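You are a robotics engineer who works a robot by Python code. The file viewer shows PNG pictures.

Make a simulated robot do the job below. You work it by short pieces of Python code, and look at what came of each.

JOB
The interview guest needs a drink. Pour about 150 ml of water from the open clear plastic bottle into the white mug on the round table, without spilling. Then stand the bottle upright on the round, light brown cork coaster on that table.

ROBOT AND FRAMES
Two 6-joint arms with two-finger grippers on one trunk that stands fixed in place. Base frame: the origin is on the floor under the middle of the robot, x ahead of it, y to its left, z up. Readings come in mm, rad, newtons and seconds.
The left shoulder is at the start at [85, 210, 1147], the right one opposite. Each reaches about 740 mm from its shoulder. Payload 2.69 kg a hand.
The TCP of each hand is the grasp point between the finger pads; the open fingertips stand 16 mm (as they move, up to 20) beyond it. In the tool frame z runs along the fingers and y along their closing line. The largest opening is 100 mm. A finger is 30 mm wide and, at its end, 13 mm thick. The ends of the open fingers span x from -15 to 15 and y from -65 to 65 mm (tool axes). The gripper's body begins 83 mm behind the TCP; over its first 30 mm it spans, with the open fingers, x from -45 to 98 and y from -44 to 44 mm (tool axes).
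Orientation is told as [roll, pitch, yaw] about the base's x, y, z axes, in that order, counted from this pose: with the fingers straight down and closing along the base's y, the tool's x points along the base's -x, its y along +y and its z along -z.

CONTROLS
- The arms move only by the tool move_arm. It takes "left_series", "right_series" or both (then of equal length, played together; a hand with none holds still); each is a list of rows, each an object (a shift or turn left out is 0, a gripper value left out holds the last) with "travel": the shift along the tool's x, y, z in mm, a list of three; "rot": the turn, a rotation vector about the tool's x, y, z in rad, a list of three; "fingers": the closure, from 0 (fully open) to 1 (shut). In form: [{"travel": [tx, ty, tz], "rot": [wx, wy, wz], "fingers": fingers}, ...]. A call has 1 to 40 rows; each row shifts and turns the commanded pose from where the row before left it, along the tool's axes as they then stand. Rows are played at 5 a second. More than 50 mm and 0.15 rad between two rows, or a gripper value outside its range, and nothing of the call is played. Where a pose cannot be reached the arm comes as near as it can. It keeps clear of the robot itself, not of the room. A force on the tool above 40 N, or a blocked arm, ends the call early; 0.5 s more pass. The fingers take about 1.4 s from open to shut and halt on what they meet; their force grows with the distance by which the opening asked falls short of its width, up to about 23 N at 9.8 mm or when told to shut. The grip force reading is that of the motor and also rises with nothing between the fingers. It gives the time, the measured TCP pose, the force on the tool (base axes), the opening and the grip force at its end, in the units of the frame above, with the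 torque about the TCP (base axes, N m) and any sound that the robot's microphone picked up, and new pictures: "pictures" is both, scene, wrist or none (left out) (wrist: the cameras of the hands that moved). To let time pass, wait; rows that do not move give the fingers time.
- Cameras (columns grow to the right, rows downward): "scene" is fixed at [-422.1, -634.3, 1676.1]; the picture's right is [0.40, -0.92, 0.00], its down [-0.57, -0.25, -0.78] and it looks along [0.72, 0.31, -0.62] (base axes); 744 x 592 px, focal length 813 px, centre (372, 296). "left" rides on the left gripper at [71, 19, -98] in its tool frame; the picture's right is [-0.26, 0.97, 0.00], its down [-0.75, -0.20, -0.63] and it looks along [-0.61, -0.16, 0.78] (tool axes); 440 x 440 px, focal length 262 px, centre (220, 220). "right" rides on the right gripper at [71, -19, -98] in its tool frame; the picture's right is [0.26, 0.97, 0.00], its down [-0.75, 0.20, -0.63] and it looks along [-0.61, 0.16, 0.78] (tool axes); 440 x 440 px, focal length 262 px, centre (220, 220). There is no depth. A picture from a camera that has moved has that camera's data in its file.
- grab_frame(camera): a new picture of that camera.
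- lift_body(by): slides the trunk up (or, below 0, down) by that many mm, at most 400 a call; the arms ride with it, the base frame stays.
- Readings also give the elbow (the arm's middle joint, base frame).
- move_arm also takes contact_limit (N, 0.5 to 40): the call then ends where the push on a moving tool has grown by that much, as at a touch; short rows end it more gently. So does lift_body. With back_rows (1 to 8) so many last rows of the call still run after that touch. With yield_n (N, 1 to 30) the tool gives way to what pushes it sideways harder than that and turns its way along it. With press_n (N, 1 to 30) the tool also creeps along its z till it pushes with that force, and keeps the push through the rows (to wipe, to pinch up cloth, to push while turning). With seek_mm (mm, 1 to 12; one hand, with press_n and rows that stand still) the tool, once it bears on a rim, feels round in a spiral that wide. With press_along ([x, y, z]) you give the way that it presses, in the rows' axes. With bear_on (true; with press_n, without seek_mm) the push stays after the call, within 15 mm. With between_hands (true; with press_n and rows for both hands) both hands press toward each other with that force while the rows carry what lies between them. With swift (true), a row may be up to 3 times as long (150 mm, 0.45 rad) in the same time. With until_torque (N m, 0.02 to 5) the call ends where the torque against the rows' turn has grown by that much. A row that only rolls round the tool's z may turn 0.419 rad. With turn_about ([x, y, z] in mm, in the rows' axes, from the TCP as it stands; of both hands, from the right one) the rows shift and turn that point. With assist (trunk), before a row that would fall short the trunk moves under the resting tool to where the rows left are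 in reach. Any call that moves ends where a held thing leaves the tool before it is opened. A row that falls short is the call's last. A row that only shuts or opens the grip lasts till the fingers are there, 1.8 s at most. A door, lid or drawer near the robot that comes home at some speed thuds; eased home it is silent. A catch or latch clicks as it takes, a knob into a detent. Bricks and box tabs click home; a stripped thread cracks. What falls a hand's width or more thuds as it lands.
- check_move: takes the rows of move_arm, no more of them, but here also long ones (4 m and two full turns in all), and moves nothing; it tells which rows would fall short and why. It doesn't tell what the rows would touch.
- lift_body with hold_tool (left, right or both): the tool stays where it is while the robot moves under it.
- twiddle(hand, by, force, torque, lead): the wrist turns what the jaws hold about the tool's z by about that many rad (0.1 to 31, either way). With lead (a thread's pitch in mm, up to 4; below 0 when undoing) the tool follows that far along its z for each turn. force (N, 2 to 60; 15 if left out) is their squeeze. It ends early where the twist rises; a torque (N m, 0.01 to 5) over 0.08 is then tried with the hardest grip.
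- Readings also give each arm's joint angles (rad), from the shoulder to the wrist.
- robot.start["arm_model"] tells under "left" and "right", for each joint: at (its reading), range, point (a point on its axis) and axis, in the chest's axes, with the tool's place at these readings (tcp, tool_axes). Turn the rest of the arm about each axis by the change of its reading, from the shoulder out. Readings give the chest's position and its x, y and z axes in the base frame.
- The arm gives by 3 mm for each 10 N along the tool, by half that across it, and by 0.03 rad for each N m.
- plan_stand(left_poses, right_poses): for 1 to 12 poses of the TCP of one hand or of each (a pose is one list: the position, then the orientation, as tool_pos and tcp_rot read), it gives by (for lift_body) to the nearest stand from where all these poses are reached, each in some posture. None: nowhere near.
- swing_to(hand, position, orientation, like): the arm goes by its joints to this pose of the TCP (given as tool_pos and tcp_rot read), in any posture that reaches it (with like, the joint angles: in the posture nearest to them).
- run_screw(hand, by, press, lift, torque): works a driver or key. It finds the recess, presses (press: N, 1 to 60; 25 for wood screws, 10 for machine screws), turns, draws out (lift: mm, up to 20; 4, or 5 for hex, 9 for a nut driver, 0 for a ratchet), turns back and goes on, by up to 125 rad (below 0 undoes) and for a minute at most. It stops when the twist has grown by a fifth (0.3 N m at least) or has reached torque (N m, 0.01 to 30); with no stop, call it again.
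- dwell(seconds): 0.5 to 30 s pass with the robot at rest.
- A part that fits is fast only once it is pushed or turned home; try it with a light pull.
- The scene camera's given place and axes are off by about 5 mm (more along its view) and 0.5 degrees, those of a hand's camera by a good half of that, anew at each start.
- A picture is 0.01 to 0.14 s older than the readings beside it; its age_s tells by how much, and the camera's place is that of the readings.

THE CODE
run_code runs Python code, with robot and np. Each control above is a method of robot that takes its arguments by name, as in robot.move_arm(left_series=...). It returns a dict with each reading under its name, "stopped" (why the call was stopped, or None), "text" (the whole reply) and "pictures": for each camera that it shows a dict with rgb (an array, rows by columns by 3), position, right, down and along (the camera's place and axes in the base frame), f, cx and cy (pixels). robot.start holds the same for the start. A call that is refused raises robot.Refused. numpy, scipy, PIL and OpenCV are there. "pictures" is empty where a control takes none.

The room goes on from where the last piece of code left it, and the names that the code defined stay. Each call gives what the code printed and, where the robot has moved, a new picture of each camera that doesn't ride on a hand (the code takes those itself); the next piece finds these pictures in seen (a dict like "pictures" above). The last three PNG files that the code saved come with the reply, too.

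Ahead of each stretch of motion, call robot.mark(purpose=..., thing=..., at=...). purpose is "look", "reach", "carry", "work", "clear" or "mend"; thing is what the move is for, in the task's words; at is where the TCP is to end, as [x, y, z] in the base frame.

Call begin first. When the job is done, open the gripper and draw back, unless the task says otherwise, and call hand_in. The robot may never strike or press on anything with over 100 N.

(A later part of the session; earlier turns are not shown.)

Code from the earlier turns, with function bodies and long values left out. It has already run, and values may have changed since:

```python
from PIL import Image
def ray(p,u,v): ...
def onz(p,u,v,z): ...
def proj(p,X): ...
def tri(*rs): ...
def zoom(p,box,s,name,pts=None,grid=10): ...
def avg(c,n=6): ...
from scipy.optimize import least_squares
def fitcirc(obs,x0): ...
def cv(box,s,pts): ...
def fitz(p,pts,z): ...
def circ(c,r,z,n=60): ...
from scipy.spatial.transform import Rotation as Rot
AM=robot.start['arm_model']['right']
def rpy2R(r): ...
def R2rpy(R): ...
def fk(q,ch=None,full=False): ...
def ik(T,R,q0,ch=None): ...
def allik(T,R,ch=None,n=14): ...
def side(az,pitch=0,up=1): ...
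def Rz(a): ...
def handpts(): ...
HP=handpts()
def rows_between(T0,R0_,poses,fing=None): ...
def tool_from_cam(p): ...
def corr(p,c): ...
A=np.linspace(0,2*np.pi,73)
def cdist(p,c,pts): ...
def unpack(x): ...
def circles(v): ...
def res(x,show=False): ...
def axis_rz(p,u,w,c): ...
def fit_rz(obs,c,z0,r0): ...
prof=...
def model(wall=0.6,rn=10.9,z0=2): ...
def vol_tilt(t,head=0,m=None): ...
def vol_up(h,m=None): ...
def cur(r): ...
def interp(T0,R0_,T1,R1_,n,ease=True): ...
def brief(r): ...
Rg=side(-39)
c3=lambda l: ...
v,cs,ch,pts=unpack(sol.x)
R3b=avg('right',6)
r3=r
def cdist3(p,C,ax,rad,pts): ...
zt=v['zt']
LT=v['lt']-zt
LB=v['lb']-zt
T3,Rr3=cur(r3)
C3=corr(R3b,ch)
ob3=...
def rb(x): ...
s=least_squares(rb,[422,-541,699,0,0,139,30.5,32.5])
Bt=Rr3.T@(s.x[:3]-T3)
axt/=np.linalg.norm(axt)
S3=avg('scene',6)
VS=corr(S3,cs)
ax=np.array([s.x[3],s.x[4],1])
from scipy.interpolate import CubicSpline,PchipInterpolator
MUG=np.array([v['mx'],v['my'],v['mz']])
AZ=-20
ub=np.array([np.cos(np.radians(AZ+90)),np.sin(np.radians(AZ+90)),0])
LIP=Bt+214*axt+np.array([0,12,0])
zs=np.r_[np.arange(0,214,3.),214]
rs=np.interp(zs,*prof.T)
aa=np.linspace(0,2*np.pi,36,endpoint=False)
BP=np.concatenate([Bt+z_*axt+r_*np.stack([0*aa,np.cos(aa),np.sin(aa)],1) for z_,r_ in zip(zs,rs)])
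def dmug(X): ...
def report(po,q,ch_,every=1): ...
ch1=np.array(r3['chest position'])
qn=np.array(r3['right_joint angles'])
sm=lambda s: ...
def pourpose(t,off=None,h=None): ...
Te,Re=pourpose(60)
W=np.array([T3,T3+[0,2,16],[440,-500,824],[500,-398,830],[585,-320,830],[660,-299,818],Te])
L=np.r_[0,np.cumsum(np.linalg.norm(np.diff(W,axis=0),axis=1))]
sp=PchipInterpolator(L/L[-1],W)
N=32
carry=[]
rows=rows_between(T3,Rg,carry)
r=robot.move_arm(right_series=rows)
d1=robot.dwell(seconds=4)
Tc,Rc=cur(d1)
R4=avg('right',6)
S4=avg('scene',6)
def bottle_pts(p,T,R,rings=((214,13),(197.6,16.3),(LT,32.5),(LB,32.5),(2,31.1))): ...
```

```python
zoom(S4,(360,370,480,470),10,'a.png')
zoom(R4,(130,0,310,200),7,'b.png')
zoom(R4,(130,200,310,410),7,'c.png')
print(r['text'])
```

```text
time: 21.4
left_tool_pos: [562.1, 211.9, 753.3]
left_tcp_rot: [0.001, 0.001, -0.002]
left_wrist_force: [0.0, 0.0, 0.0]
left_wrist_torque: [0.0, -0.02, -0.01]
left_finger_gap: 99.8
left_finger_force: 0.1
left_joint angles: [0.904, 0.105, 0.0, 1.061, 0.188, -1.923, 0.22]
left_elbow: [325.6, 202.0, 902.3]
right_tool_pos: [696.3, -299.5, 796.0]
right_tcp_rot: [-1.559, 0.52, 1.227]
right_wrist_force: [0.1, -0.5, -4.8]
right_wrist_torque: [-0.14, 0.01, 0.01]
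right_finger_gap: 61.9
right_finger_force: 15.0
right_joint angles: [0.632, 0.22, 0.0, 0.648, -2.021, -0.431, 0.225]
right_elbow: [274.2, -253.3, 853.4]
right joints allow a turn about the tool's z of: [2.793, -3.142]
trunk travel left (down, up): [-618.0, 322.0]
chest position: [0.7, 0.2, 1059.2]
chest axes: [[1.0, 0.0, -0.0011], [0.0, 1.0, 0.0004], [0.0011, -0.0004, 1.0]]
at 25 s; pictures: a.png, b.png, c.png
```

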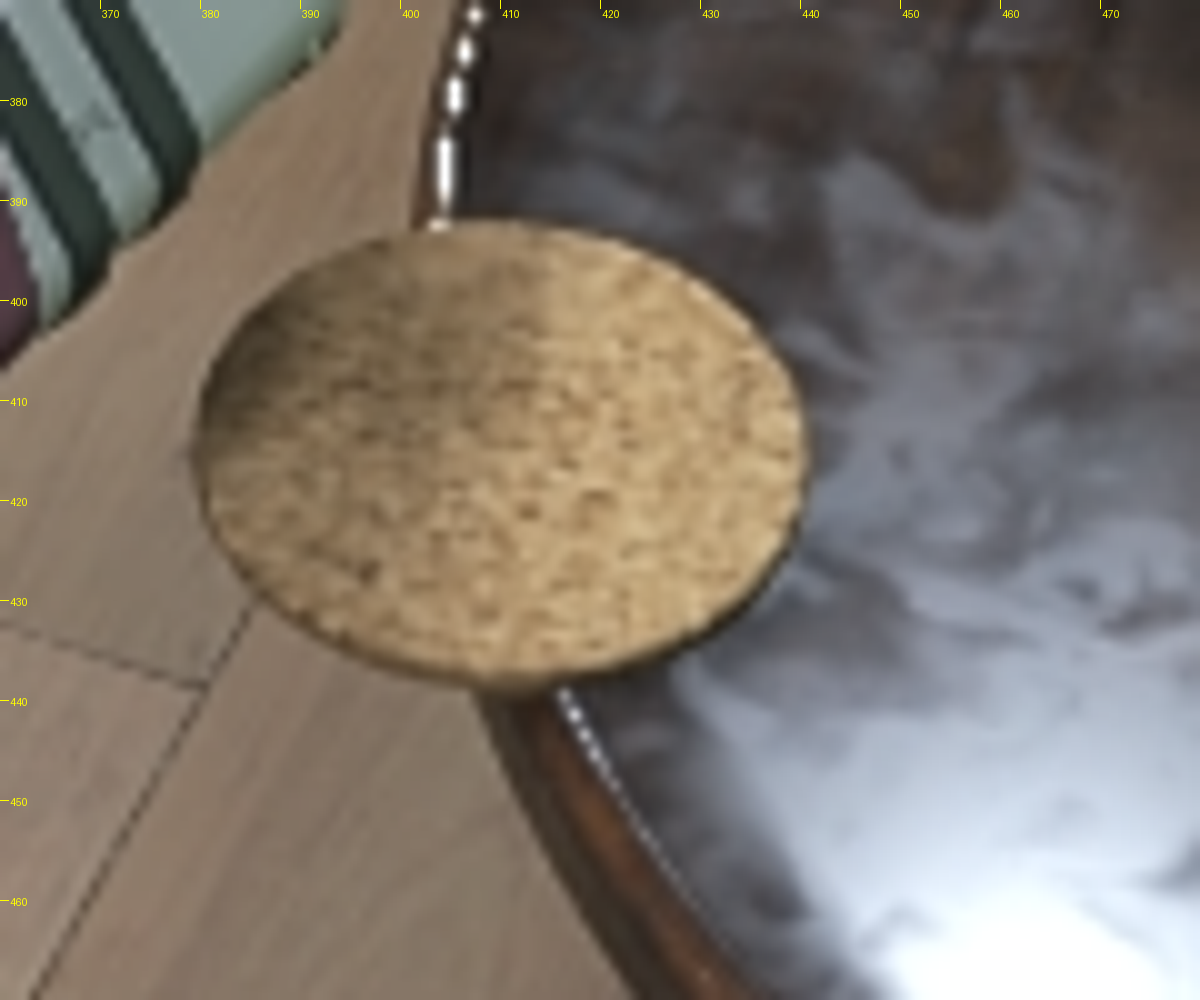

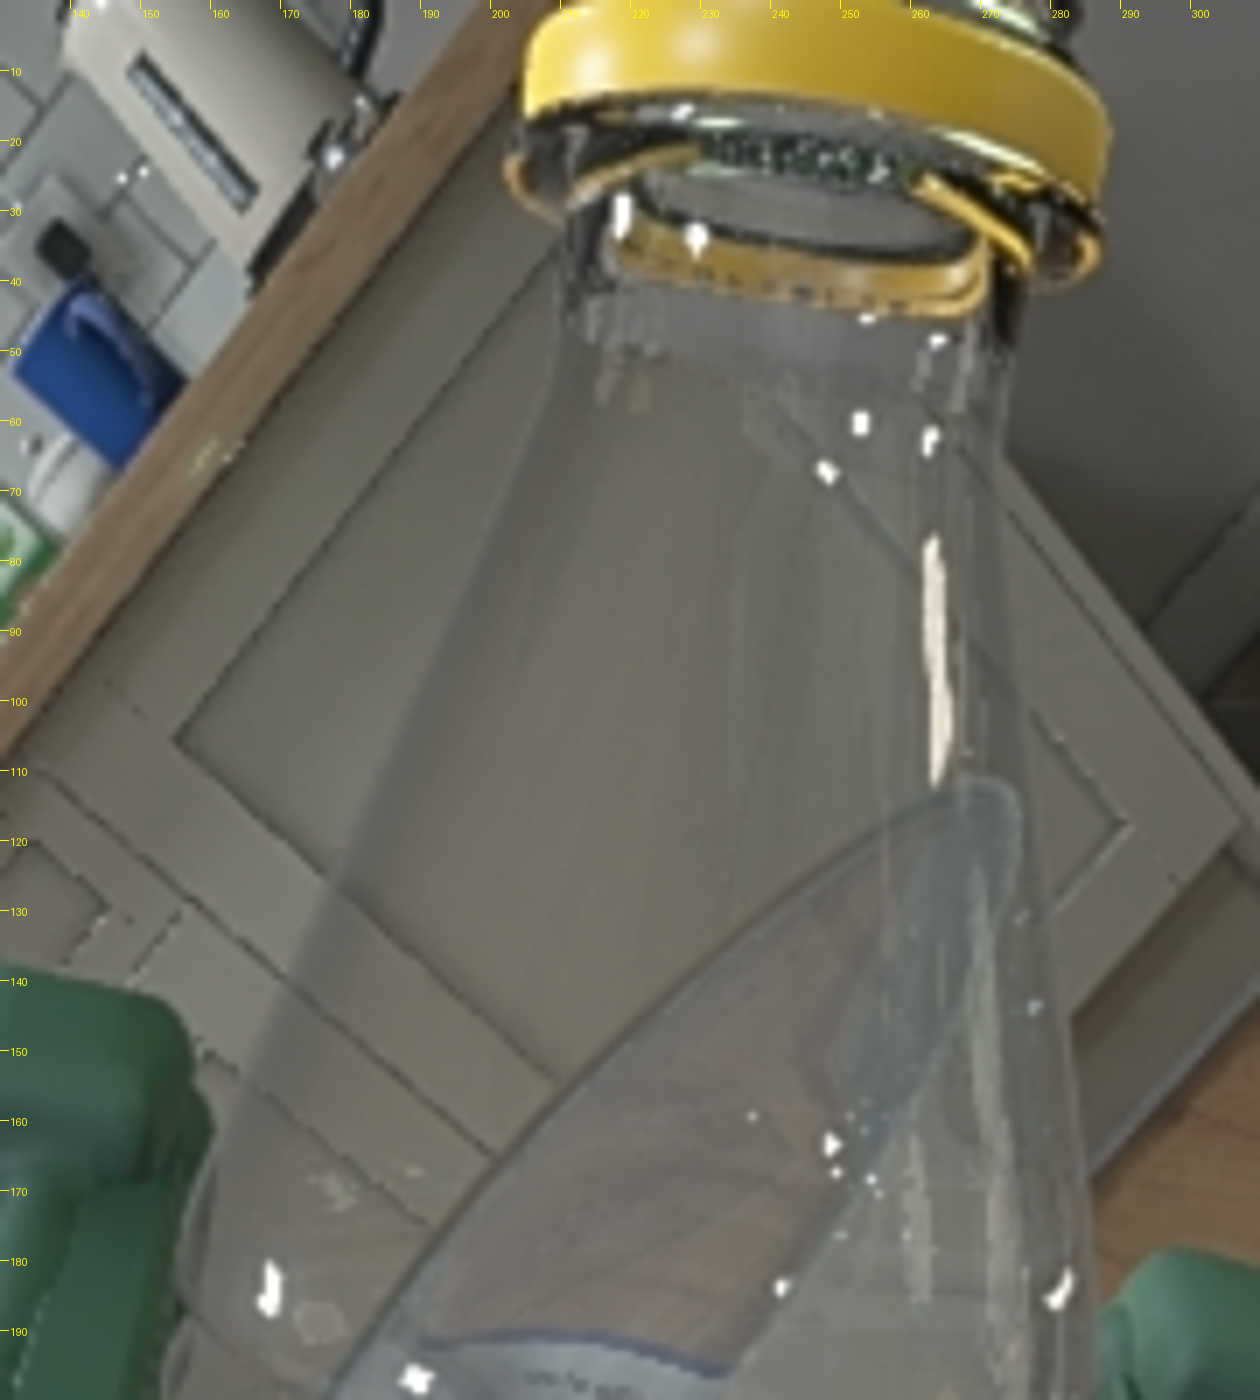

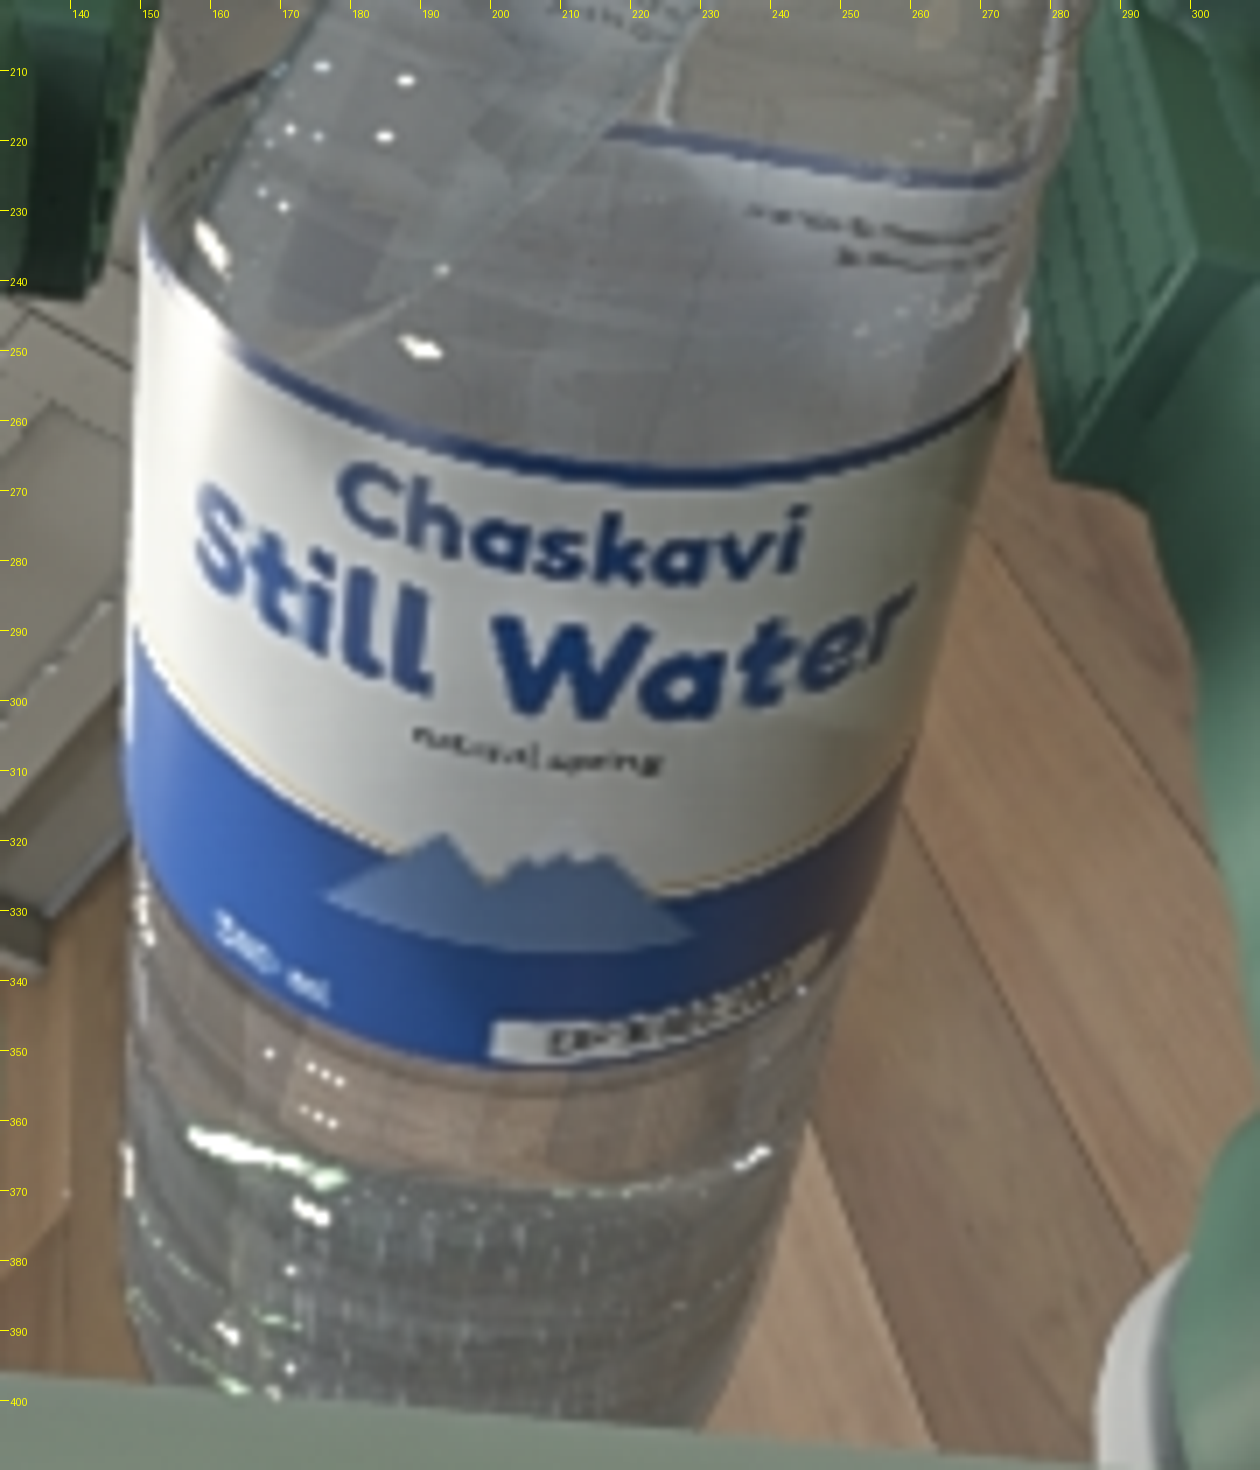

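```python
T4,Rr4=cur(d1);C4=corr(R4,ch);VS=corr(S4,cs)
b1=lambda l:cv((130,0),7,l);b2=lambda l:cv((130,200),7,l)
ob4={'lt':b2([(160,260),(240,345),(350,405),(470,443),(600,464),(700,468),(820,460),(930,425),(1005,370)]),
'lb':b2([(140,860),(190,925),(270,990),(380,1045),(500,1069),(600,1067),(700,1042),(790,995)]),
'ring':b1([(528,118),(600,97),(720,89),(850,103),(980,135),(1070,175),(1100,205)])}
ringS=cv((380,220),7,[(607,320),(612,292),(630,279),(612,365),(632,393),(655,402)])
def fitpose(C,T,R,ob,x0,VS=None,ringS=None):
    def f(x):
        a=np.array([1,x[3],x[4]]);a/=np.linalg.norm(a);B=T+R@x[:3];ax=R@a
        o=[cdist3(C,B+ax*LT,ax,32.5,ob['lt']),cdist3(C,B+ax*LB,ax,32.5,ob['lb'])]
        if 'ring' in ob:o+=[cdist3(C,B+ax*x[5],ax,x[6],ob['ring'])]
        o+=[[(x[5]-197.6)/1.5,(x[6]-16.3)/.5]]
        if VS is not None:o.append(cdist3(VS,B+ax*x[5],ax,x[6],ringS)*.5)
        return np.concatenate(o)
    s=least_squares(f,x0);a=np.array([1,s.x[3],s.x[4]]);a/=np.linalg.norm(a);return s.x[:3],a,s
Bt0,axt0=Bt.copy(),axt.copy()
Bt,axt,s=fitpose(C4,T4,Rr4,ob4,[-115,0,-30,0,.25,197.6,16.3])
print(s.x.round(3),s.fun.round(1));print('base',Bt,'axis',axt,np.degrees(np.arctan2(axt[2],axt[0])),'mouth',Bt+214*axt,'grip at',-Bt@axt,Bt-(Bt@axt)*axt)
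print('tilt',np.degrees(np.arccos((Rr4@axt)[2])))
def ringpts(p,T,R,rings=((214,13),(197.6,16.3),(LT,32.5),(LB,32.5),(2,31.1))):
    a=np.linspace(0,2*np.pi,40);e1=np.cross(axt,[0,0,1.]);e1/=np.linalg.norm(e1);e2=np.cross(axt,e1)
    return np.concatenate([proj(p,T+(Bt+z_*axt+r_*(np.outer(np.cos(a),e1)+np.outer(np.sin(a),e2)))@R.T) for z_,r_ in rings])
zoom(S4,(380,220,560,380),7,'b.png',pts=ringpts(VS,T4,Rr4))
co2=cv((360,370),10,[(195,450),(215,365),(290,277),(400,230),(500,219),(620,238),(720,295),(790,380),(808,460),(780,550),(700,628),(600,665),(500,676),(380,655),(270,595),(215,525)])
print('coaster',fitz(VS,co2,zt+4))
tb=cv((390,220),4,[(470,310),(600,298),(750,305),(880,335),(120,500)])
tflat=cv((360,370),10,[(476,15),(455,95),(445,170),(440,222),(563,695),(590,750),(640,845)])
print('table flat edge',fitz(VS,tflat+cv((390,220),4,[(430,1195),(520,1235),(250,1075)]),zt-1))
print('table',fitz(VS,tb+cv((390,220),4,[(70,620),(58,720),(100,900),(200,1040),(400,1190),(700,1290),(1000,1300),(1250,1220),(1400,1110)]),zt))
print([onz(VS,*q,zt).round(1) for q in tflat])
```

```text
[-1.17463e+02  1.24930e+01 -2.57720e+01 -1.18000e-01  1.91000e-01
  1.92801e+02  1.75340e+01] [-2.3 -0.4  0.2  0.2  0.1 -0.1  0.1 -0.8 -2.5 -0.1 -0.1  0.2  1.   1.1
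  1.   0.5 -0.1 -7.1 -0.5  5.3  6.8  3.9 -2.  -6.7 -3.2  2.5]
base [-117.46260959   12.49332535  -25.77191161] axis [ 0.97563905 -0.11521456  0.18669242] 10.832822999386202 mouth [ 91.32414614 -12.16258996  14.18026569] grip at 120.85194173355866 [ 0.44526348 -1.43057764 -3.20977047]
tilt 54.193549887001915
coaster (array([ 454.1, -342.7,   50.4]), array([-0.4, -1. , -0.4, -0.1,  0.5,  1. ,  0.1, -0.2, -0.4, -0.5, -0.1,
       -0.3,  0.3,  0.6,  0.7,  0.2]))
table flat edge (array([ 603.7, -586.4,  290.7]), array([-0.3,  0.2,  0.3,  0.6, -1.2, -1. ,  0.1,  0.3, -0.8,  1.9]))
table (array([ 598.5, -580.5,  286. ]), array([-0.6,  0.2,  2.6,  0.3, -1. , -3.9, -2.6,  2.2,  3.9,  3.8, -0.4,
       -2.5, -3.6,  1.7]))
[array([ 549.8, -301.2,  698.6]), array([ 529.9, -305.1,  698.6]), array([ 512.3, -310.2,  698.6]), array([ 500.4, -313.9,  698.6]), array([ 410.5, -370.3,  698.6]), array([ 401.6, -378.2,  698.6]), array([ 386.6, -392.2,  698.6])]
at 25 s; pictures: b.png
```

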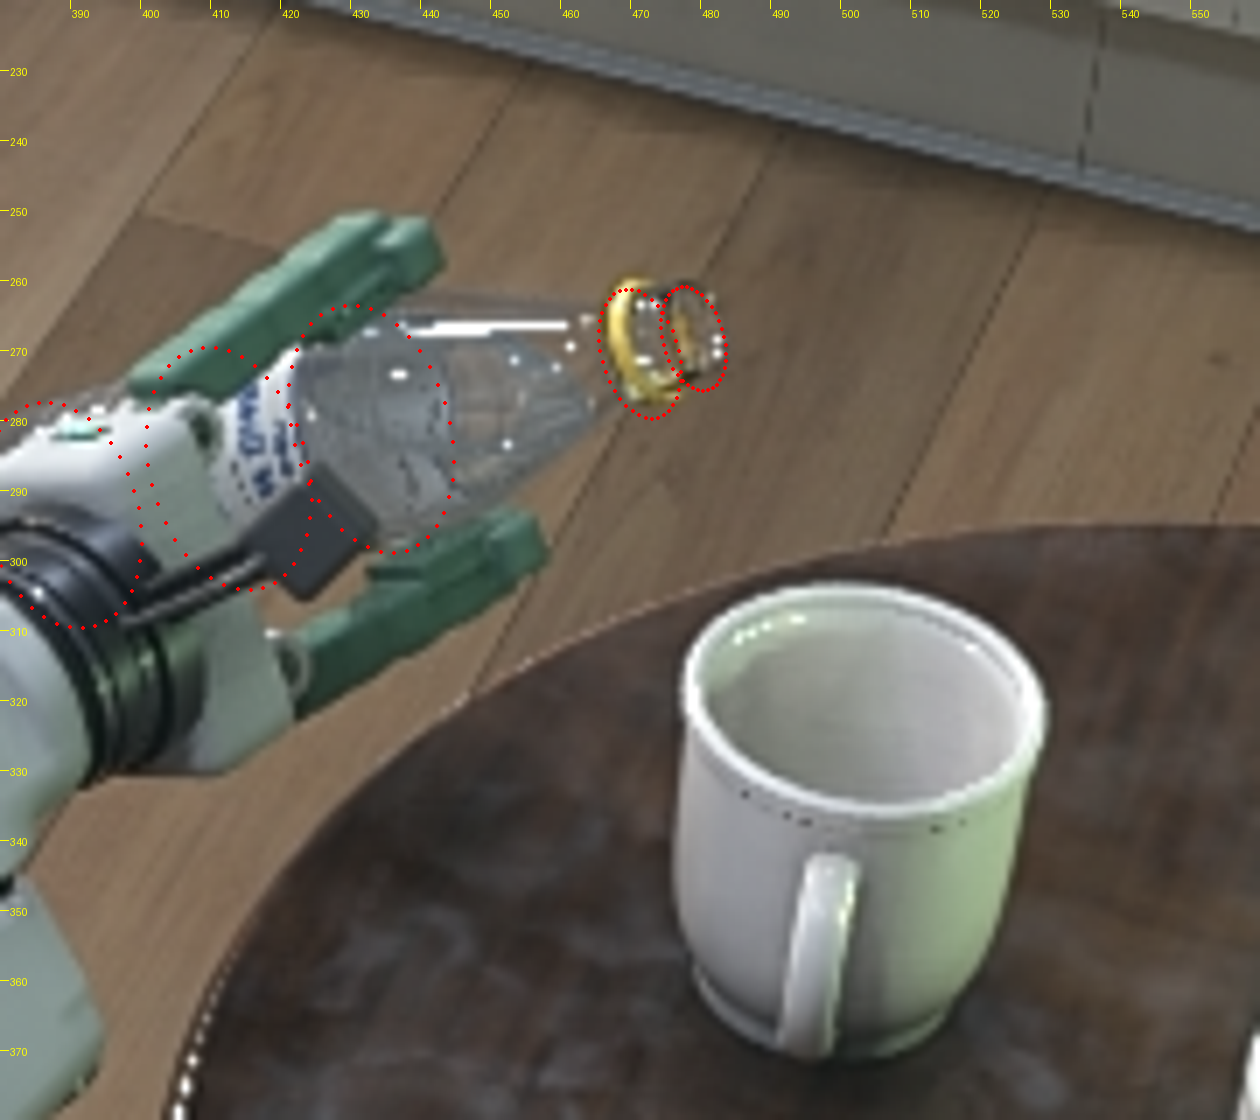

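```python
robot.mark(purpose='mend',thing='grip on the open clear plastic bottle',at=T4.tolist())
r=robot.move_arm(right_series=[{'fingers':0.6},{},{},{},{}]);brief(r);print(r['right_mean force'])
R5=avg('right',6);S5=avg('scene',6);r5=r
Image.fromarray(R5['rgb']).resize((1320,1320),Image.BICUBIC).save('a.png')
zoom(R5,(130,0,310,200),7,'b.png')
zoom(R5,(130,200,310,410),7,'c.png')
```

```text
time 26.6
stopped None
right_tool_pos [696.1, -299.5, 795.6]
right_tcp_rot [-1.566, 0.523, 1.224]
right_wrist_force [-1.1, -0.2, -3.5]
right_wrist_torque [-0.22, 0.02, 0.01]
right_finger_gap 61.7
right_finger_force 21.3
right_joint angles [0.632, 0.222, 0.0, 0.641, -2.042, -0.436, 0.246]
chest position [0.8, 0.2, 1059.2]
[0.23, 0.02, -4.06]
at 27 s; pictures: scene, a.png, b.png, c.png
```

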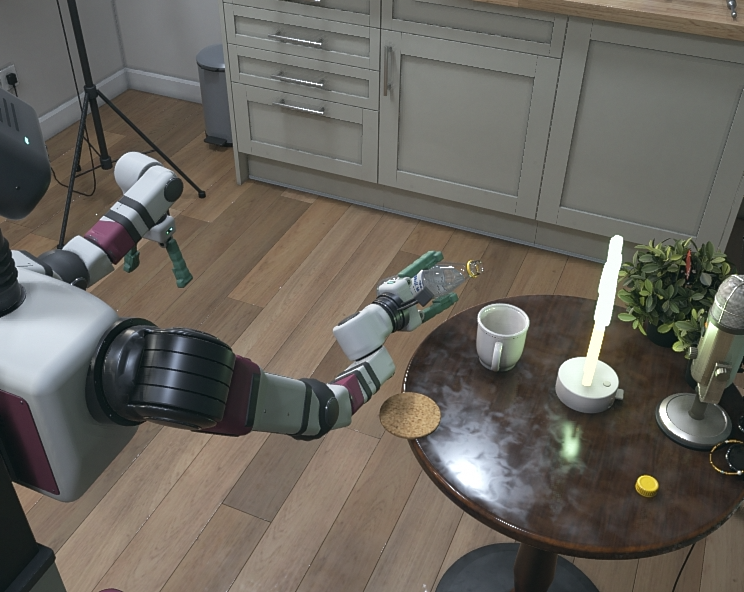

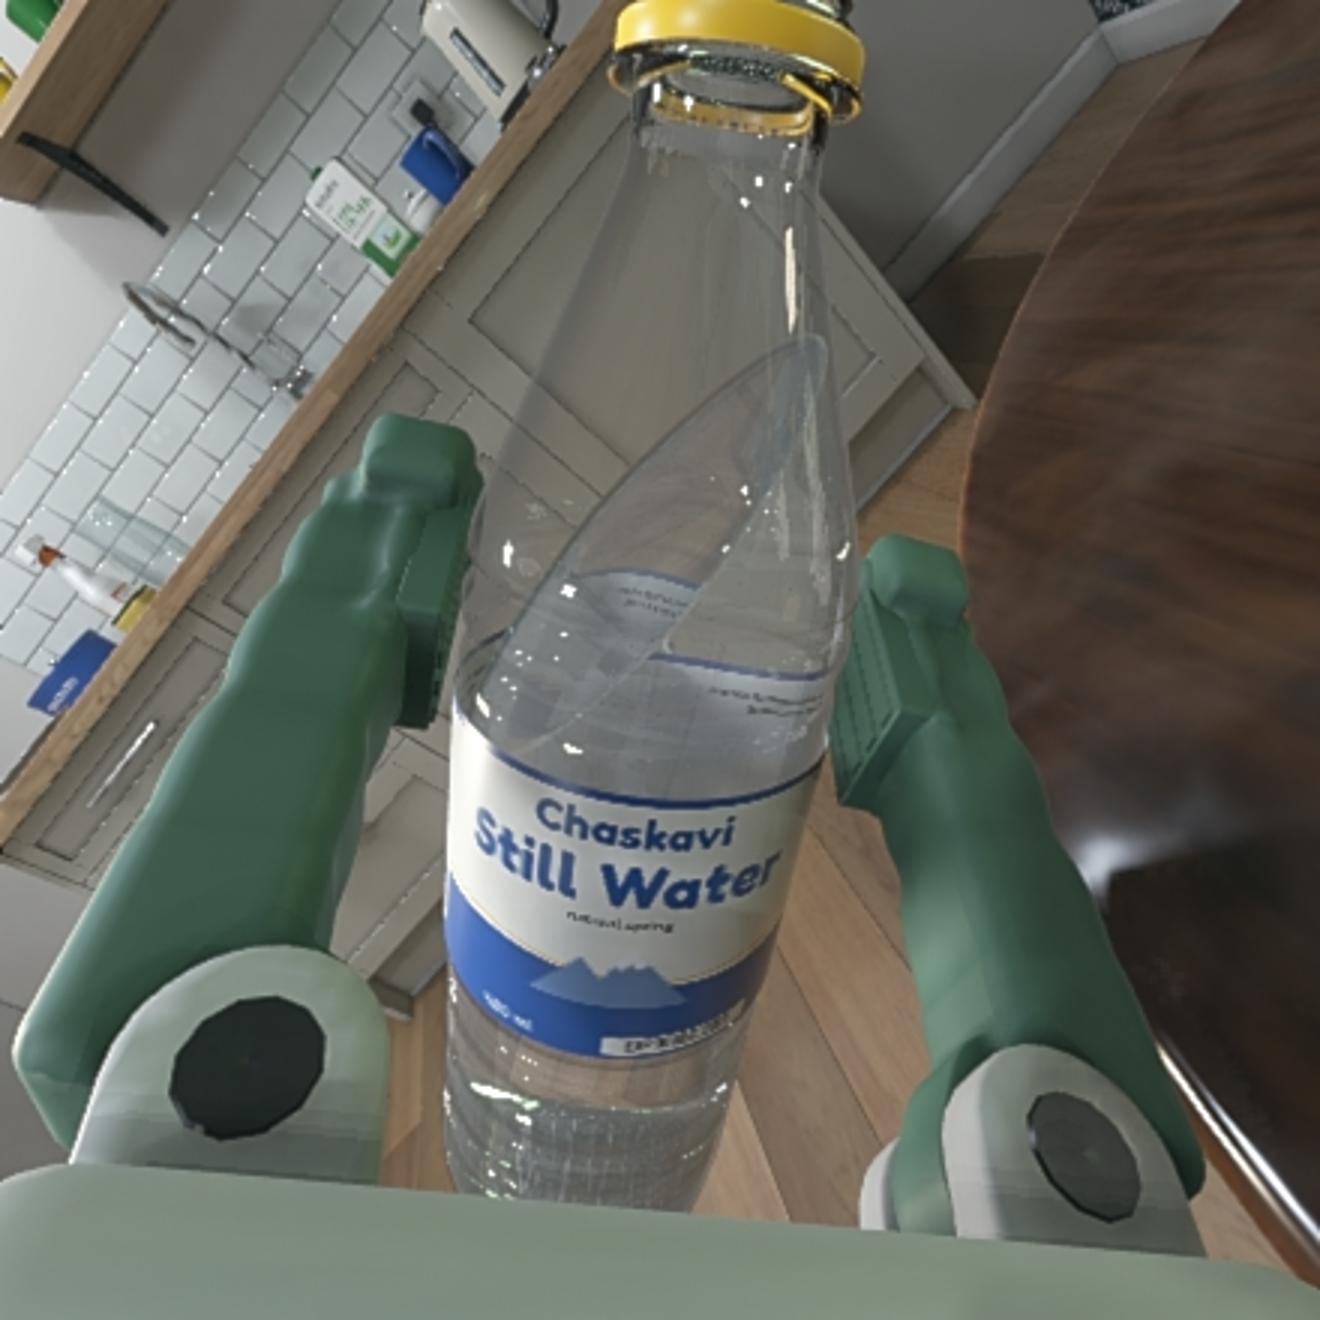

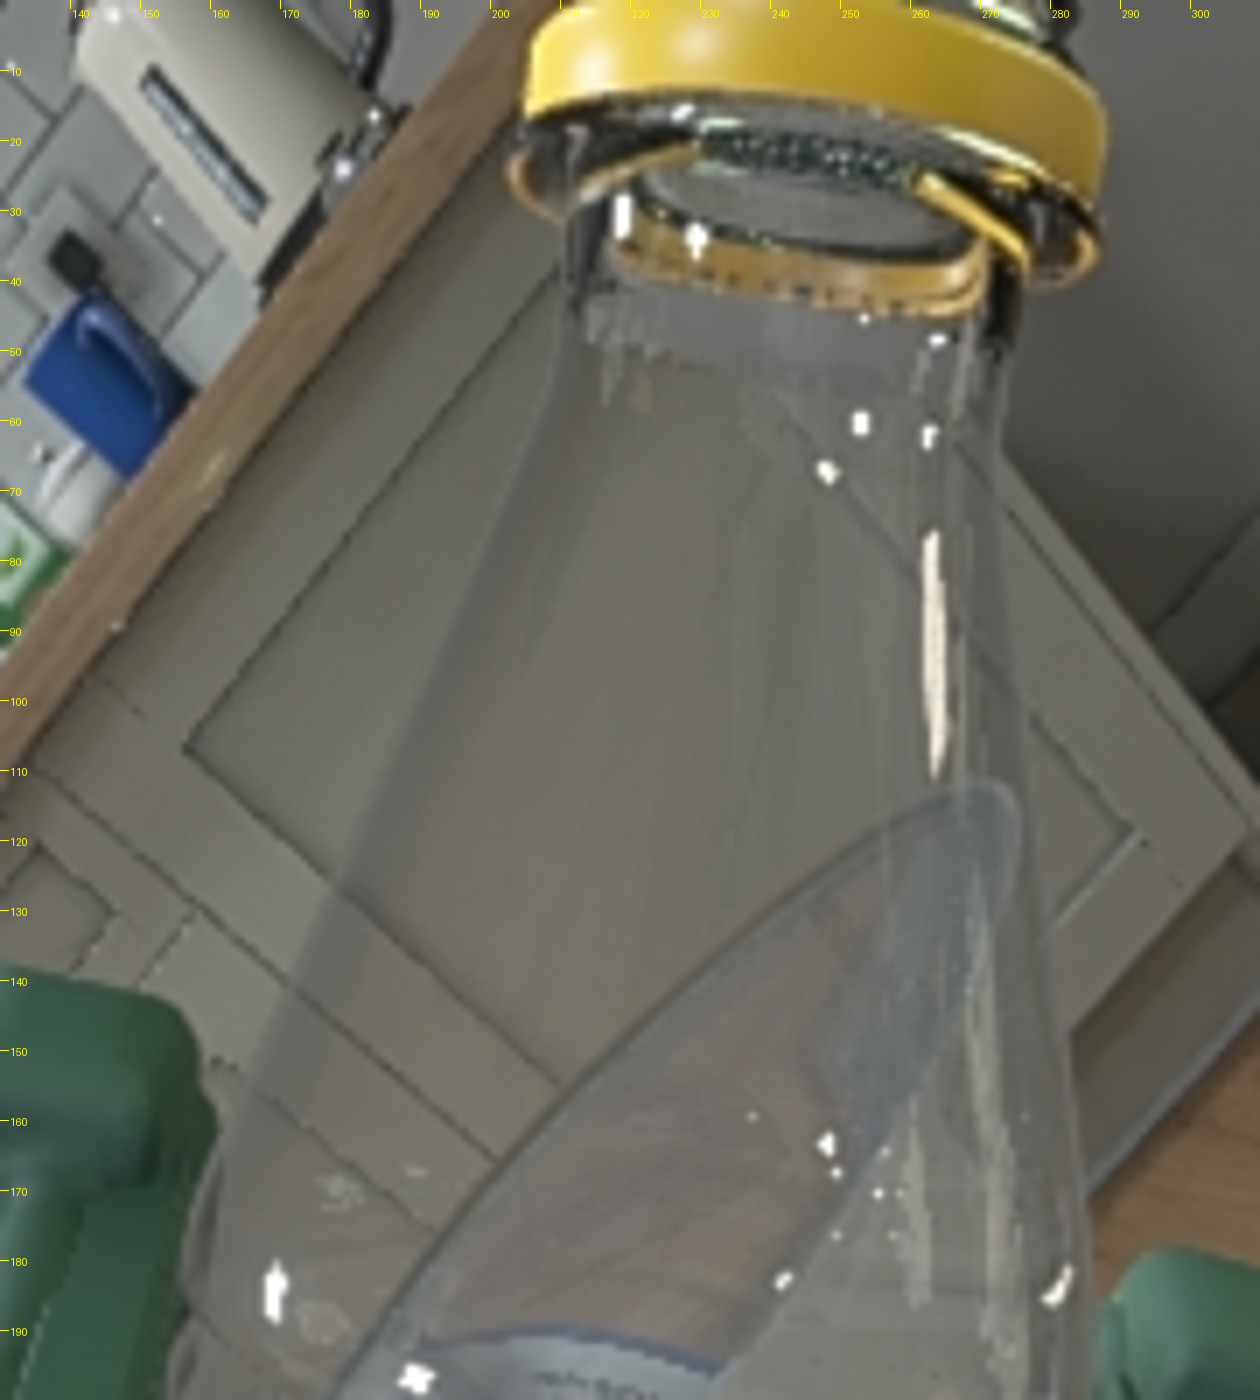

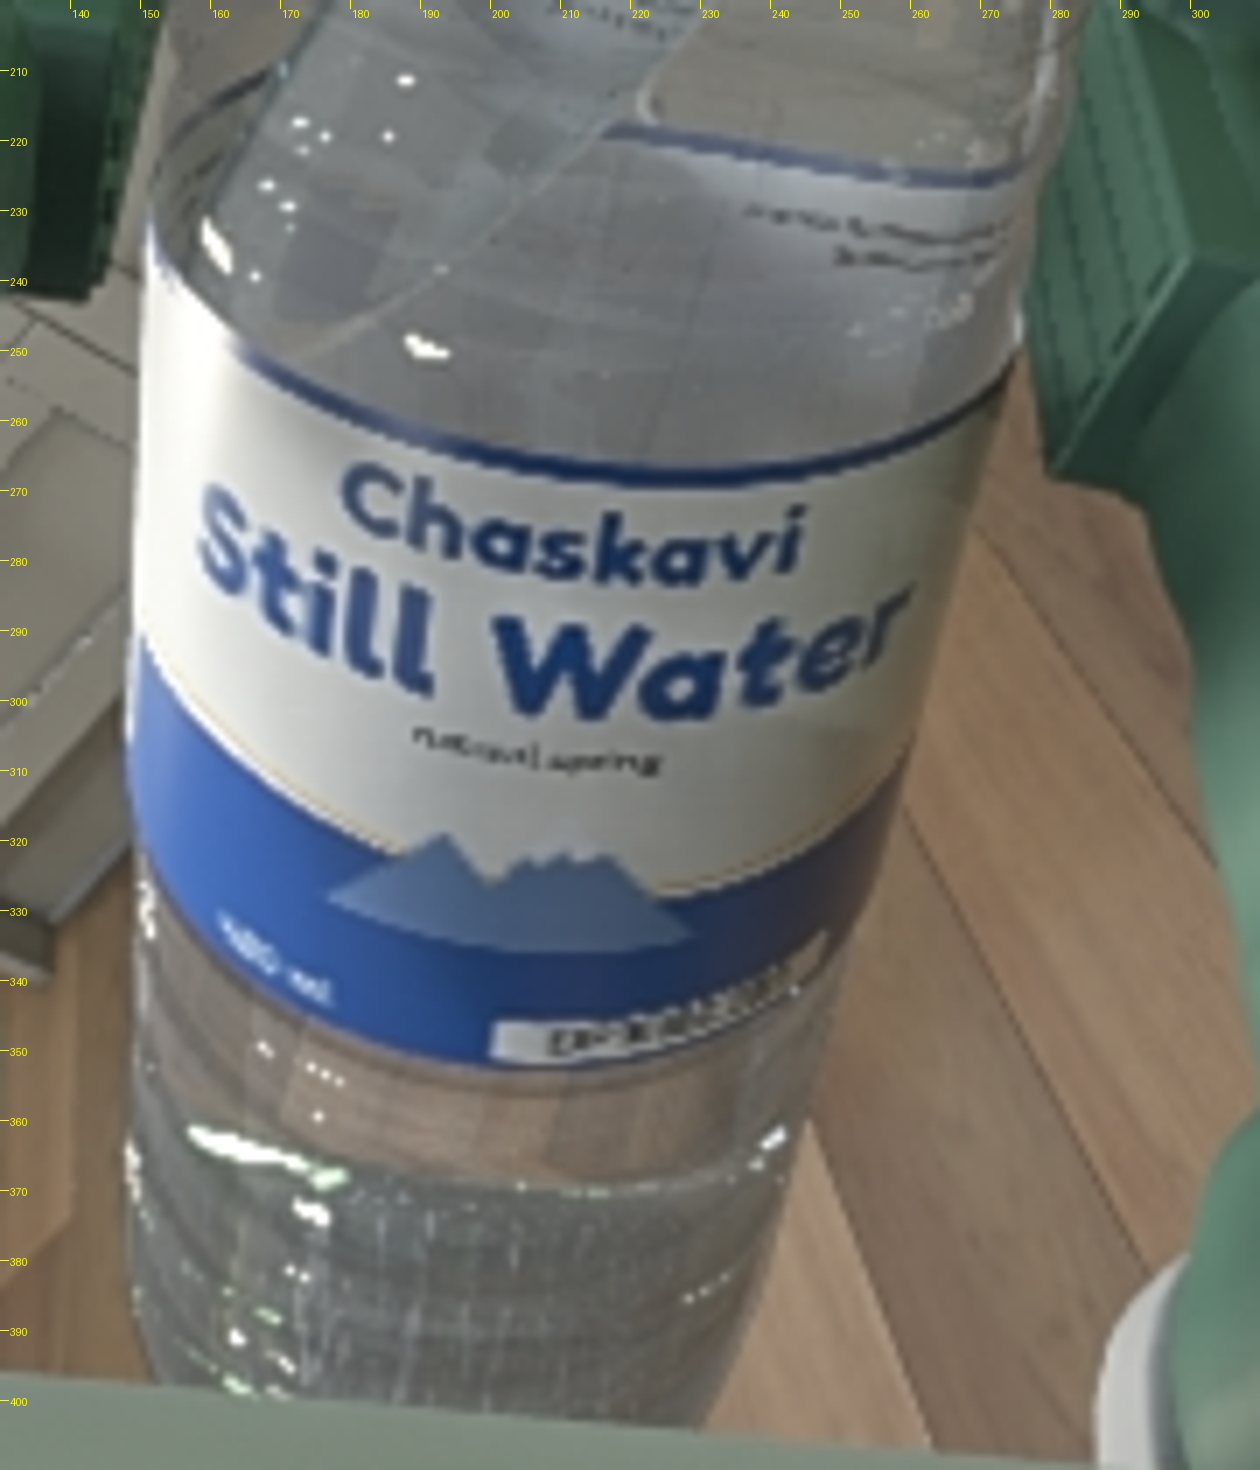

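```python
def cnear(p,C,ax,rad,pts,span=1.75):
    e1=p['position']-C;e1=e1-(e1@ax)*ax;e1/=np.linalg.norm(e1);e2=np.cross(ax,e1);a_=np.linspace(-span,span,60)
    Q=proj(p,C+rad*(np.outer(np.cos(a_),e1)+np.outer(np.sin(a_),e2)));o=[];a=Q[:-1];e=Q[1:]-a
    for u in np.array(pts):
        t=np.clip(((u-a)*e).sum(1)/(e*e).sum(1),0,1);d=u-a-t[:,None]*e;n=np.linalg.norm(d,axis=1);i=n.argmin()
        o.append(n[i]*np.sign(e[i,0]*d[i,1]-e[i,1]*d[i,0]))
    return np.array(o)
def sil(p,B,ax,pts):
    out=[]
    for u in pts:
        o,d=ray(p,*u);n=np.cross(d,ax);n/=np.linalg.norm(n);rr=abs((o-B)@n)
        M=np.stack([ax,-d,n],1);z=np.linalg.solve(M,o-B)[0];out.append((rr,z))
    return np.array(out)
T5,Rr5=cur(r5);C5=corr(R5,ch)
ob5=dict(ob4);ob5['neck']=b1([(557,290),(555,350),(1022,320),(1008,410)]);ob5['rs']=b1([(527,70),(1106,150)]);ob5['labs']=b2([(139,300),(132,500),(126,720),(990,440),(950,610),(905,780)])
def fitpose(C,T,R,ob,x0):
    def f(x):
        a=np.array([1,x[3],x[4]]);a/=np.linalg.norm(a);B=T+R@x[:3];ax=R@a
        o=[cnear(C,B+ax*LT,ax,x[8],ob['lt'],1.4),cnear(C,B+ax*LB,ax,x[8],ob['lb'],1.4),cnear(C,B+ax*x[5],ax,x[6],ob['ring'],1.4),
           (sil(C,B,ax,ob['neck'])[:,0]-x[7])*2.5,(sil(C,B,ax,ob['rs'])[:,0]-x[6])*2.5,(sil(C,B,ax,ob['labs'])[:,0]-x[8])*2,[(x[5]-197.6)/1,(x[6]-16.3)/.5,(x[8]-32.5)/.3]]
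        return np.concatenate(o)
    s=least_squares(f,x0,loss='soft_l1');a=np.array([1,s.x[3],s.x[4]]);a/=np.linalg.norm(a);return s.x[:3],a,s
Bt,axt,s=fitpose(C5,T5,Rr5,ob5,[-120,12,-26,-.11,.19,197.6,16.3,12.5,32.5]);xp=s.x
print(s.x.round(3),s.fun.round(1));print('mouth',Bt+214*axt,'grip at',-Bt@axt,Bt-(Bt@axt)*axt,'tilt',np.degrees(np.arccos((Rr5@axt)[2])))
B5=T5+Rr5@Bt;a5=Rr5@axt
print(sil(C5,B5,a5,b1([(540,430),(470,580),(400,730),(320,900),(250,1060),(190,1220),(165,1350),(1005,520),(1025,700),(1050,900),(1075,1060),(1093,1220),(1095,1350)])).round(1).tolist())
print(sil(C5,B5,a5,b2([(160,50),(1075,80),(1050,200),(128,950),(122,1100),(125,1280),(850,980),(805,1130),(750,1290)])).round(1).tolist())
# water line on the near wall
def hit(p,B,ax,u,wall=0.8):
    o,d=ray(p,*u);t=np.arange(40,260,.05);X=o+t[:,None]*d;z=(X-B)@ax;rr=np.linalg.norm(X-B-z[:,None]*ax,axis=1)
    ins=rr<np.interp(z,*prof.T)-wall
    return (X[ins][0],z[ins][0]) if ins.any() else (None,None)
wl=b1([(1015,860),(975,950),(920,1070),(860,1180),(790,1290),(730,1375)])+b2([(640,90),(560,165),(480,240),(390,305),(310,352)])
print([(round(X[2],1),round(z)) for X,z in [hit(C5,B5,a5,u) for u in wl] if X is not None])
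def vol_plane(B,ax,H,m=None):
    zz,rr=m or model();c=ax[2];sn=np.sqrt(1-c*c);s0=np.clip((B[2]+zz*c-H)/sn/rr,-1,1)
    return (rr**2*(np.arccos(s0)-s0*np.sqrt(1-s0**2))).sum()*.5/1000
Hs=np.median([X[2] for X,z in [hit(C5,B5,a5,u) for u in wl] if X is not None]);print(Hs,vol_plane(B5,a5,Hs))
zoom(S5,(380,220,560,380),7,'b.png',pts=ringpts(corr(S5,cs),T5,Rr5))
```

```text
[-1.24048e+02  1.40850e+01 -2.80540e+01 -1.10000e-01  2.71000e-01
  1.98589e+02  1.59060e+01  1.28580e+01  3.19280e+01] [-0.3 -0.1  0.2  0.2  0.  -0.1  0.1 -0.3 -0.2  0.5 -0.2 -0.3  0.3  0.4
  0.3  0.  -0.1  0.   0.9  0.4  0.1 -0.3 -0.8 -0.8  0.4 -0.3 -0.3  0.2
 -0.2 -1.3  0.1 -0.1 -0.7 -0.8 -0.2 -0.2  1.  -0.8 -1.9]
mouth [81.35746671 -8.43186682 27.60243603] grip at 127.84407145060572 [-1.33827125  0.63357228  5.19536656] tilt 55.284960330564246
[[13.1, 185.3], [16.2, 177.2], [19.5, 168.7], [23.4, 158.6], [26.9, 148.6], [30.1, 138.4], [31.3, 129.6], [14.0, 184.5], [17.2, 175.5], [21.1, 165.0], [24.7, 156.1], [28.1, 146.9], [30.1, 138.9]]
[[31.3, 122.6], [31.0, 130.2], [31.4, 121.5], [30.6, 40.4], [30.5, 22.2], [29.5, -2.4], [31.6, 49.3], [31.1, 31.0], [30.0, 8.8]]
[(np.float64(806.3), 167), (np.float64(806.3), 162), (np.float64(805.6), 156), (np.float64(805.2), 151), (np.float64(804.9), 145), (np.float64(804.6), 141), (np.float64(804.0), 134), (np.float64(804.2), 129), (np.float64(803.9), 124), (np.float64(804.2), 118), (np.float64(804.4), 113)]
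804.6110775951563 436.83921390000575
at 27 s; pictures: b.png
```

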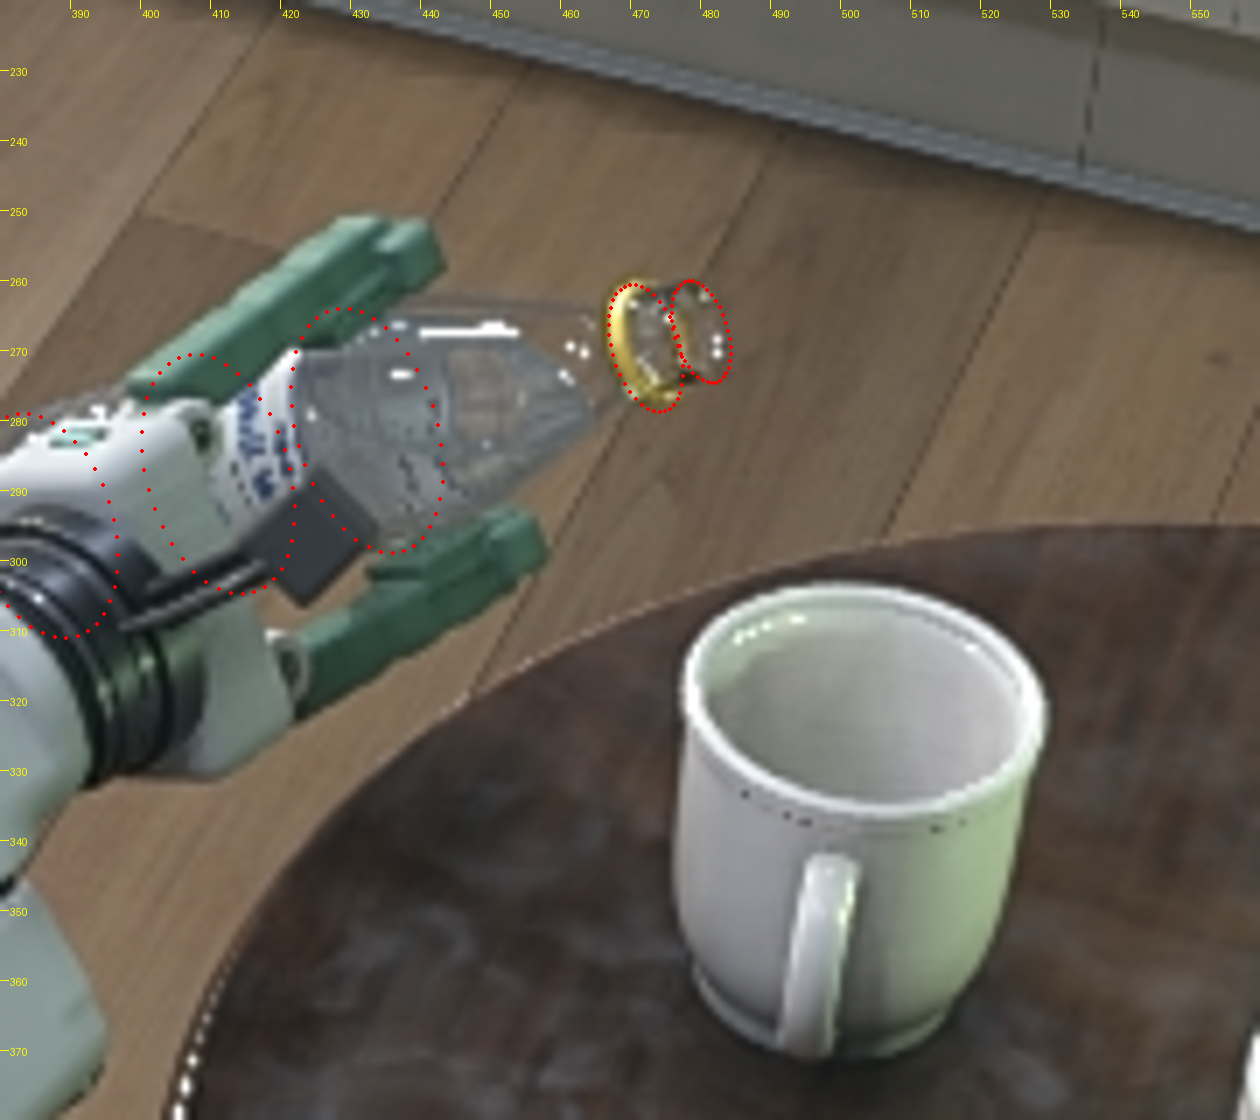

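```python
prof0=prof.copy()
prof=np.array([(0,27.5),(4,30.3),(10,31.2),(122,31.4),(131,31.2),(139,30.1),(148,27.4),(157,24.2),(166,20.6),(176,16.8),(185,13.6),(189,12.9),(214,12.9)],float)
M=model(wall=0.65,rn=10.9,z0=2)
print('V0',vol_up(138.5,M),vol_plane(B5,a5,Hs,M))
for t in range(72,90,1): print(t,[round(vol_tilt(t,h,M)[0]) for h in (0,2,4,6,8)])
def mkBP():
    zs=np.r_[np.arange(0,214,3.),214];rs=np.interp(zs,*prof.T)+.5;rs[(zs>194)&(zs<204)]=16.5
    e1=np.cross(axt,[0,0,1.]);e1/=np.linalg.norm(e1);e2=np.cross(axt,e1)
    return np.concatenate([Bt+z_*axt+r_*(np.outer(np.cos(aa),e1)+np.outer(np.sin(aa),e2)) for z_,r_ in zip(zs,rs)])
BP=mkBP()
from scipy.optimize import brentq
def pourpose(t,az=-38,off=None,h=None):
    off=np.interp(t,[55,72,90],[45,17,17]) if off is None else off
    h=np.interp(t,[55,66,72,76,80,86],[70,42,28,22,19,16]) if h is None else h
    ro=brentq(lambda ro:(side(az)@Rz(ro)@axt)[2]-np.cos(np.radians(t)),0.3,2.2)
    R=side(az)@Rz(ro);a=R@axt;u=a*[1,1,0];u/=np.linalg.norm(u)
    dn=np.array([0,0,-1.]);dn=dn-(dn@a)*a;dn/=np.linalg.norm(dn)
    return MUG-u*off+[0,0,h]-12*dn-R@(Bt+214*axt),R
CO=np.array([454.1,-342.7,zt+4]);TC=np.array([603,-586.])
def forearm(q,ch_):
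    T,R,pt=fk(q,ch_,full=True)
    a=np.array(AM['axis'][4]);p4=np.array(AM['point'][4]);p5=np.array(AM['point'][5])
    # forearm axis in the base frame
    q2=q.copy();q2[4]+=1e-4;T2,R2_=fk(q2,ch_);w=Rot.from_matrix(R2_@R.T).as_rotvec();w/=np.linalg.norm(w)
    end=pt[4]+w*((pt[5]-pt[4])@w)
    return np.linspace(pt[4],end,12)
def dcoast(X,c=None):
    c=CO if c is None else c
    return np.hypot(np.maximum(np.hypot(*(X[:,:2]-c[:2]).T)-50.5,0),X[:,2]-c[2]).min()
def dtab(X): return np.hypot(np.maximum(np.hypot(*(X[:,:2]-TC).T)-298,0),np.maximum(X[:,2]-zt,0)).min()
def report(po,q,ch_,every=1,bottle=True):
    for i,(T,R) in enumerate(po):
        q,e=ik(T,R,q,ch_);X=T+BP@R.T;H=T+HP@R.T;F=forearm(q,ch_)
        if i%every==0 or i==len(po)-1: print(i,T.round(),'mug b/h',round(dmug(X)) if bottle else '-',round(dmug(H)),'tab b/h/f',round(dtab(X)) if bottle else '-',round(dtab(H)),round(dtab(F)),'coast b/f',round(dcoast(X)) if bottle else '-',round(dcoast(F)),q.round(2),round(e,1))
qn=np.array(r5['right_joint angles']);ch1=np.array(r5['chest position'])
report([(T5,Rr5)],qn,ch1)
report([pourpose(t) for t in (66,72,76,80,84,87)],qn,ch1)
Te,Re=pourpose(72)
go=[(T+[0,0,8*np.sin(np.pi*(i+1)/14)],R) for i,(T,R) in enumerate(interp(T5,Rr5,Te,Re,14))]
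report(go,qn,ch1,2)
```

```text
V0 400.7090072854613 405.7146698673134
72 [438, 447, 455, 463, 469]
73 [432, 442, 451, 459, 466]
74 [424, 435, 445, 454, 462]
75 [416, 428, 438, 448, 457]
76 [406, 419, 431, 442, 452]
77 [395, 409, 422, 434, 445]
78 [381, 397, 411, 425, 437]
79 [365, 383, 399, 414, 428]
80 [347, 366, 384, 401, 416]
81 [327, 346, 366, 384, 402]
82 [306, 326, 346, 366, 385]
83 [284, 304, 325, 346, 366]
84 [261, 282, 303, 324, 345]
85 [238, 260, 281, 302, 324]
86 [216, 237, 258, 280, 302]
87 [193, 214, 235, 257, 279]
88 [170, 191, 212, 234, 256]
89 [148, 168, 189, 211, 233]
0 [ 696. -300.  796.] mug b/h 49 47 tab b/h/f 48 33 70 coast b/f 187 63 [ 0.63  0.22  0.    0.65 -2.04 -0.43  0.24] 0.0
0 [ 680. -330.  809.] mug b/h 25 26 tab b/h/f 56 44 98 coast b/f 178 94 [ 0.71  0.15  0.    0.55 -1.75 -0.76  0.16] 0.0
1 [ 678. -337.  804.] mug b/h 13 25 tab b/h/f 56 39 89 coast b/f 173 85 [ 0.7   0.16  0.    0.54 -1.76 -0.75  0.31] 0.0
2 [ 679. -337.  804.] mug b/h 10 30 tab b/h/f 60 39 89 coast b/f 174 85 [ 0.7   0.16  0.    0.53 -1.77 -0.75  0.39] 0.0
3 [ 680. -337.  807.] mug b/h 10 35 tab b/h/f 68 42 91 coast b/f 176 88 [ 0.7   0.16  0.    0.54 -1.75 -0.75  0.44] 0.0
4 [ 680. -337.  811.] mug b/h 11 39 tab b/h/f 75 47 94 coast b/f 178 90 [ 0.7   0.16  0.    0.57 -1.73 -0.75  0.48] 0.0
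5 [ 680. -337.  814.] mug b/h 11 43 tab b/h/f 81 50 96 coast b/f 179 93 [ 0.7   0.16  0.    0.59 -1.72 -0.75  0.51] 0.0
0 [ 696. -300.  797.] mug b/h 50 48 tab b/h/f 50 35 71 coast b/f 188 64 [ 0.63  0.22  0.    0.65 -2.02 -0.43  0.23] 0.0
2 [ 694. -304.  801.] mug b/h 47 50 tab b/h/f 52 38 75 coast b/f 188 67 [ 0.63  0.21  0.    0.66 -1.96 -0.46  0.2 ] 0.0
4 [ 691. -310.  805.] mug b/h 42 46 tab b/h/f 55 41 79 coast b/f 187 72 [ 0.63  0.2   0.    0.66 -1.9  -0.52  0.18] 0.0
6 [ 687. -318.  808.] mug b/h 34 39 tab b/h/f 57 42 84 coast b/f 184 77 [ 0.65  0.18  0.    0.65 -1.84 -0.59  0.19] 0.0
8 [ 683. -327.  809.] mug b/h 28 33 tab b/h/f 59 43 88 coast b/f 180 82 [ 0.66  0.17  0.    0.62 -1.79 -0.66  0.22] 0.0
10 [ 680. -333.  808.] mug b/h 20 28 tab b/h/f 59 42 90 coast b/f 177 85 [ 0.68  0.17  0.    0.58 -1.76 -0.72  0.26] 0.0
12 [ 679. -337.  806.] mug b/h 14 25 tab b/h/f 57 40 90 coast b/f 174 86 [ 0.7   0.16  0.    0.55 -1.76 -0.75  0.29] 0.0
13 [ 678. -337.  804.] mug b/h 13 25 tab b/h/f 56 39 89 coast b/f 173 85 [ 0.7   0.16  0.    0.54 -1.76 -0.75  0.31] 0.0
at 27 s; pictures: none, as the robot has not moved
```

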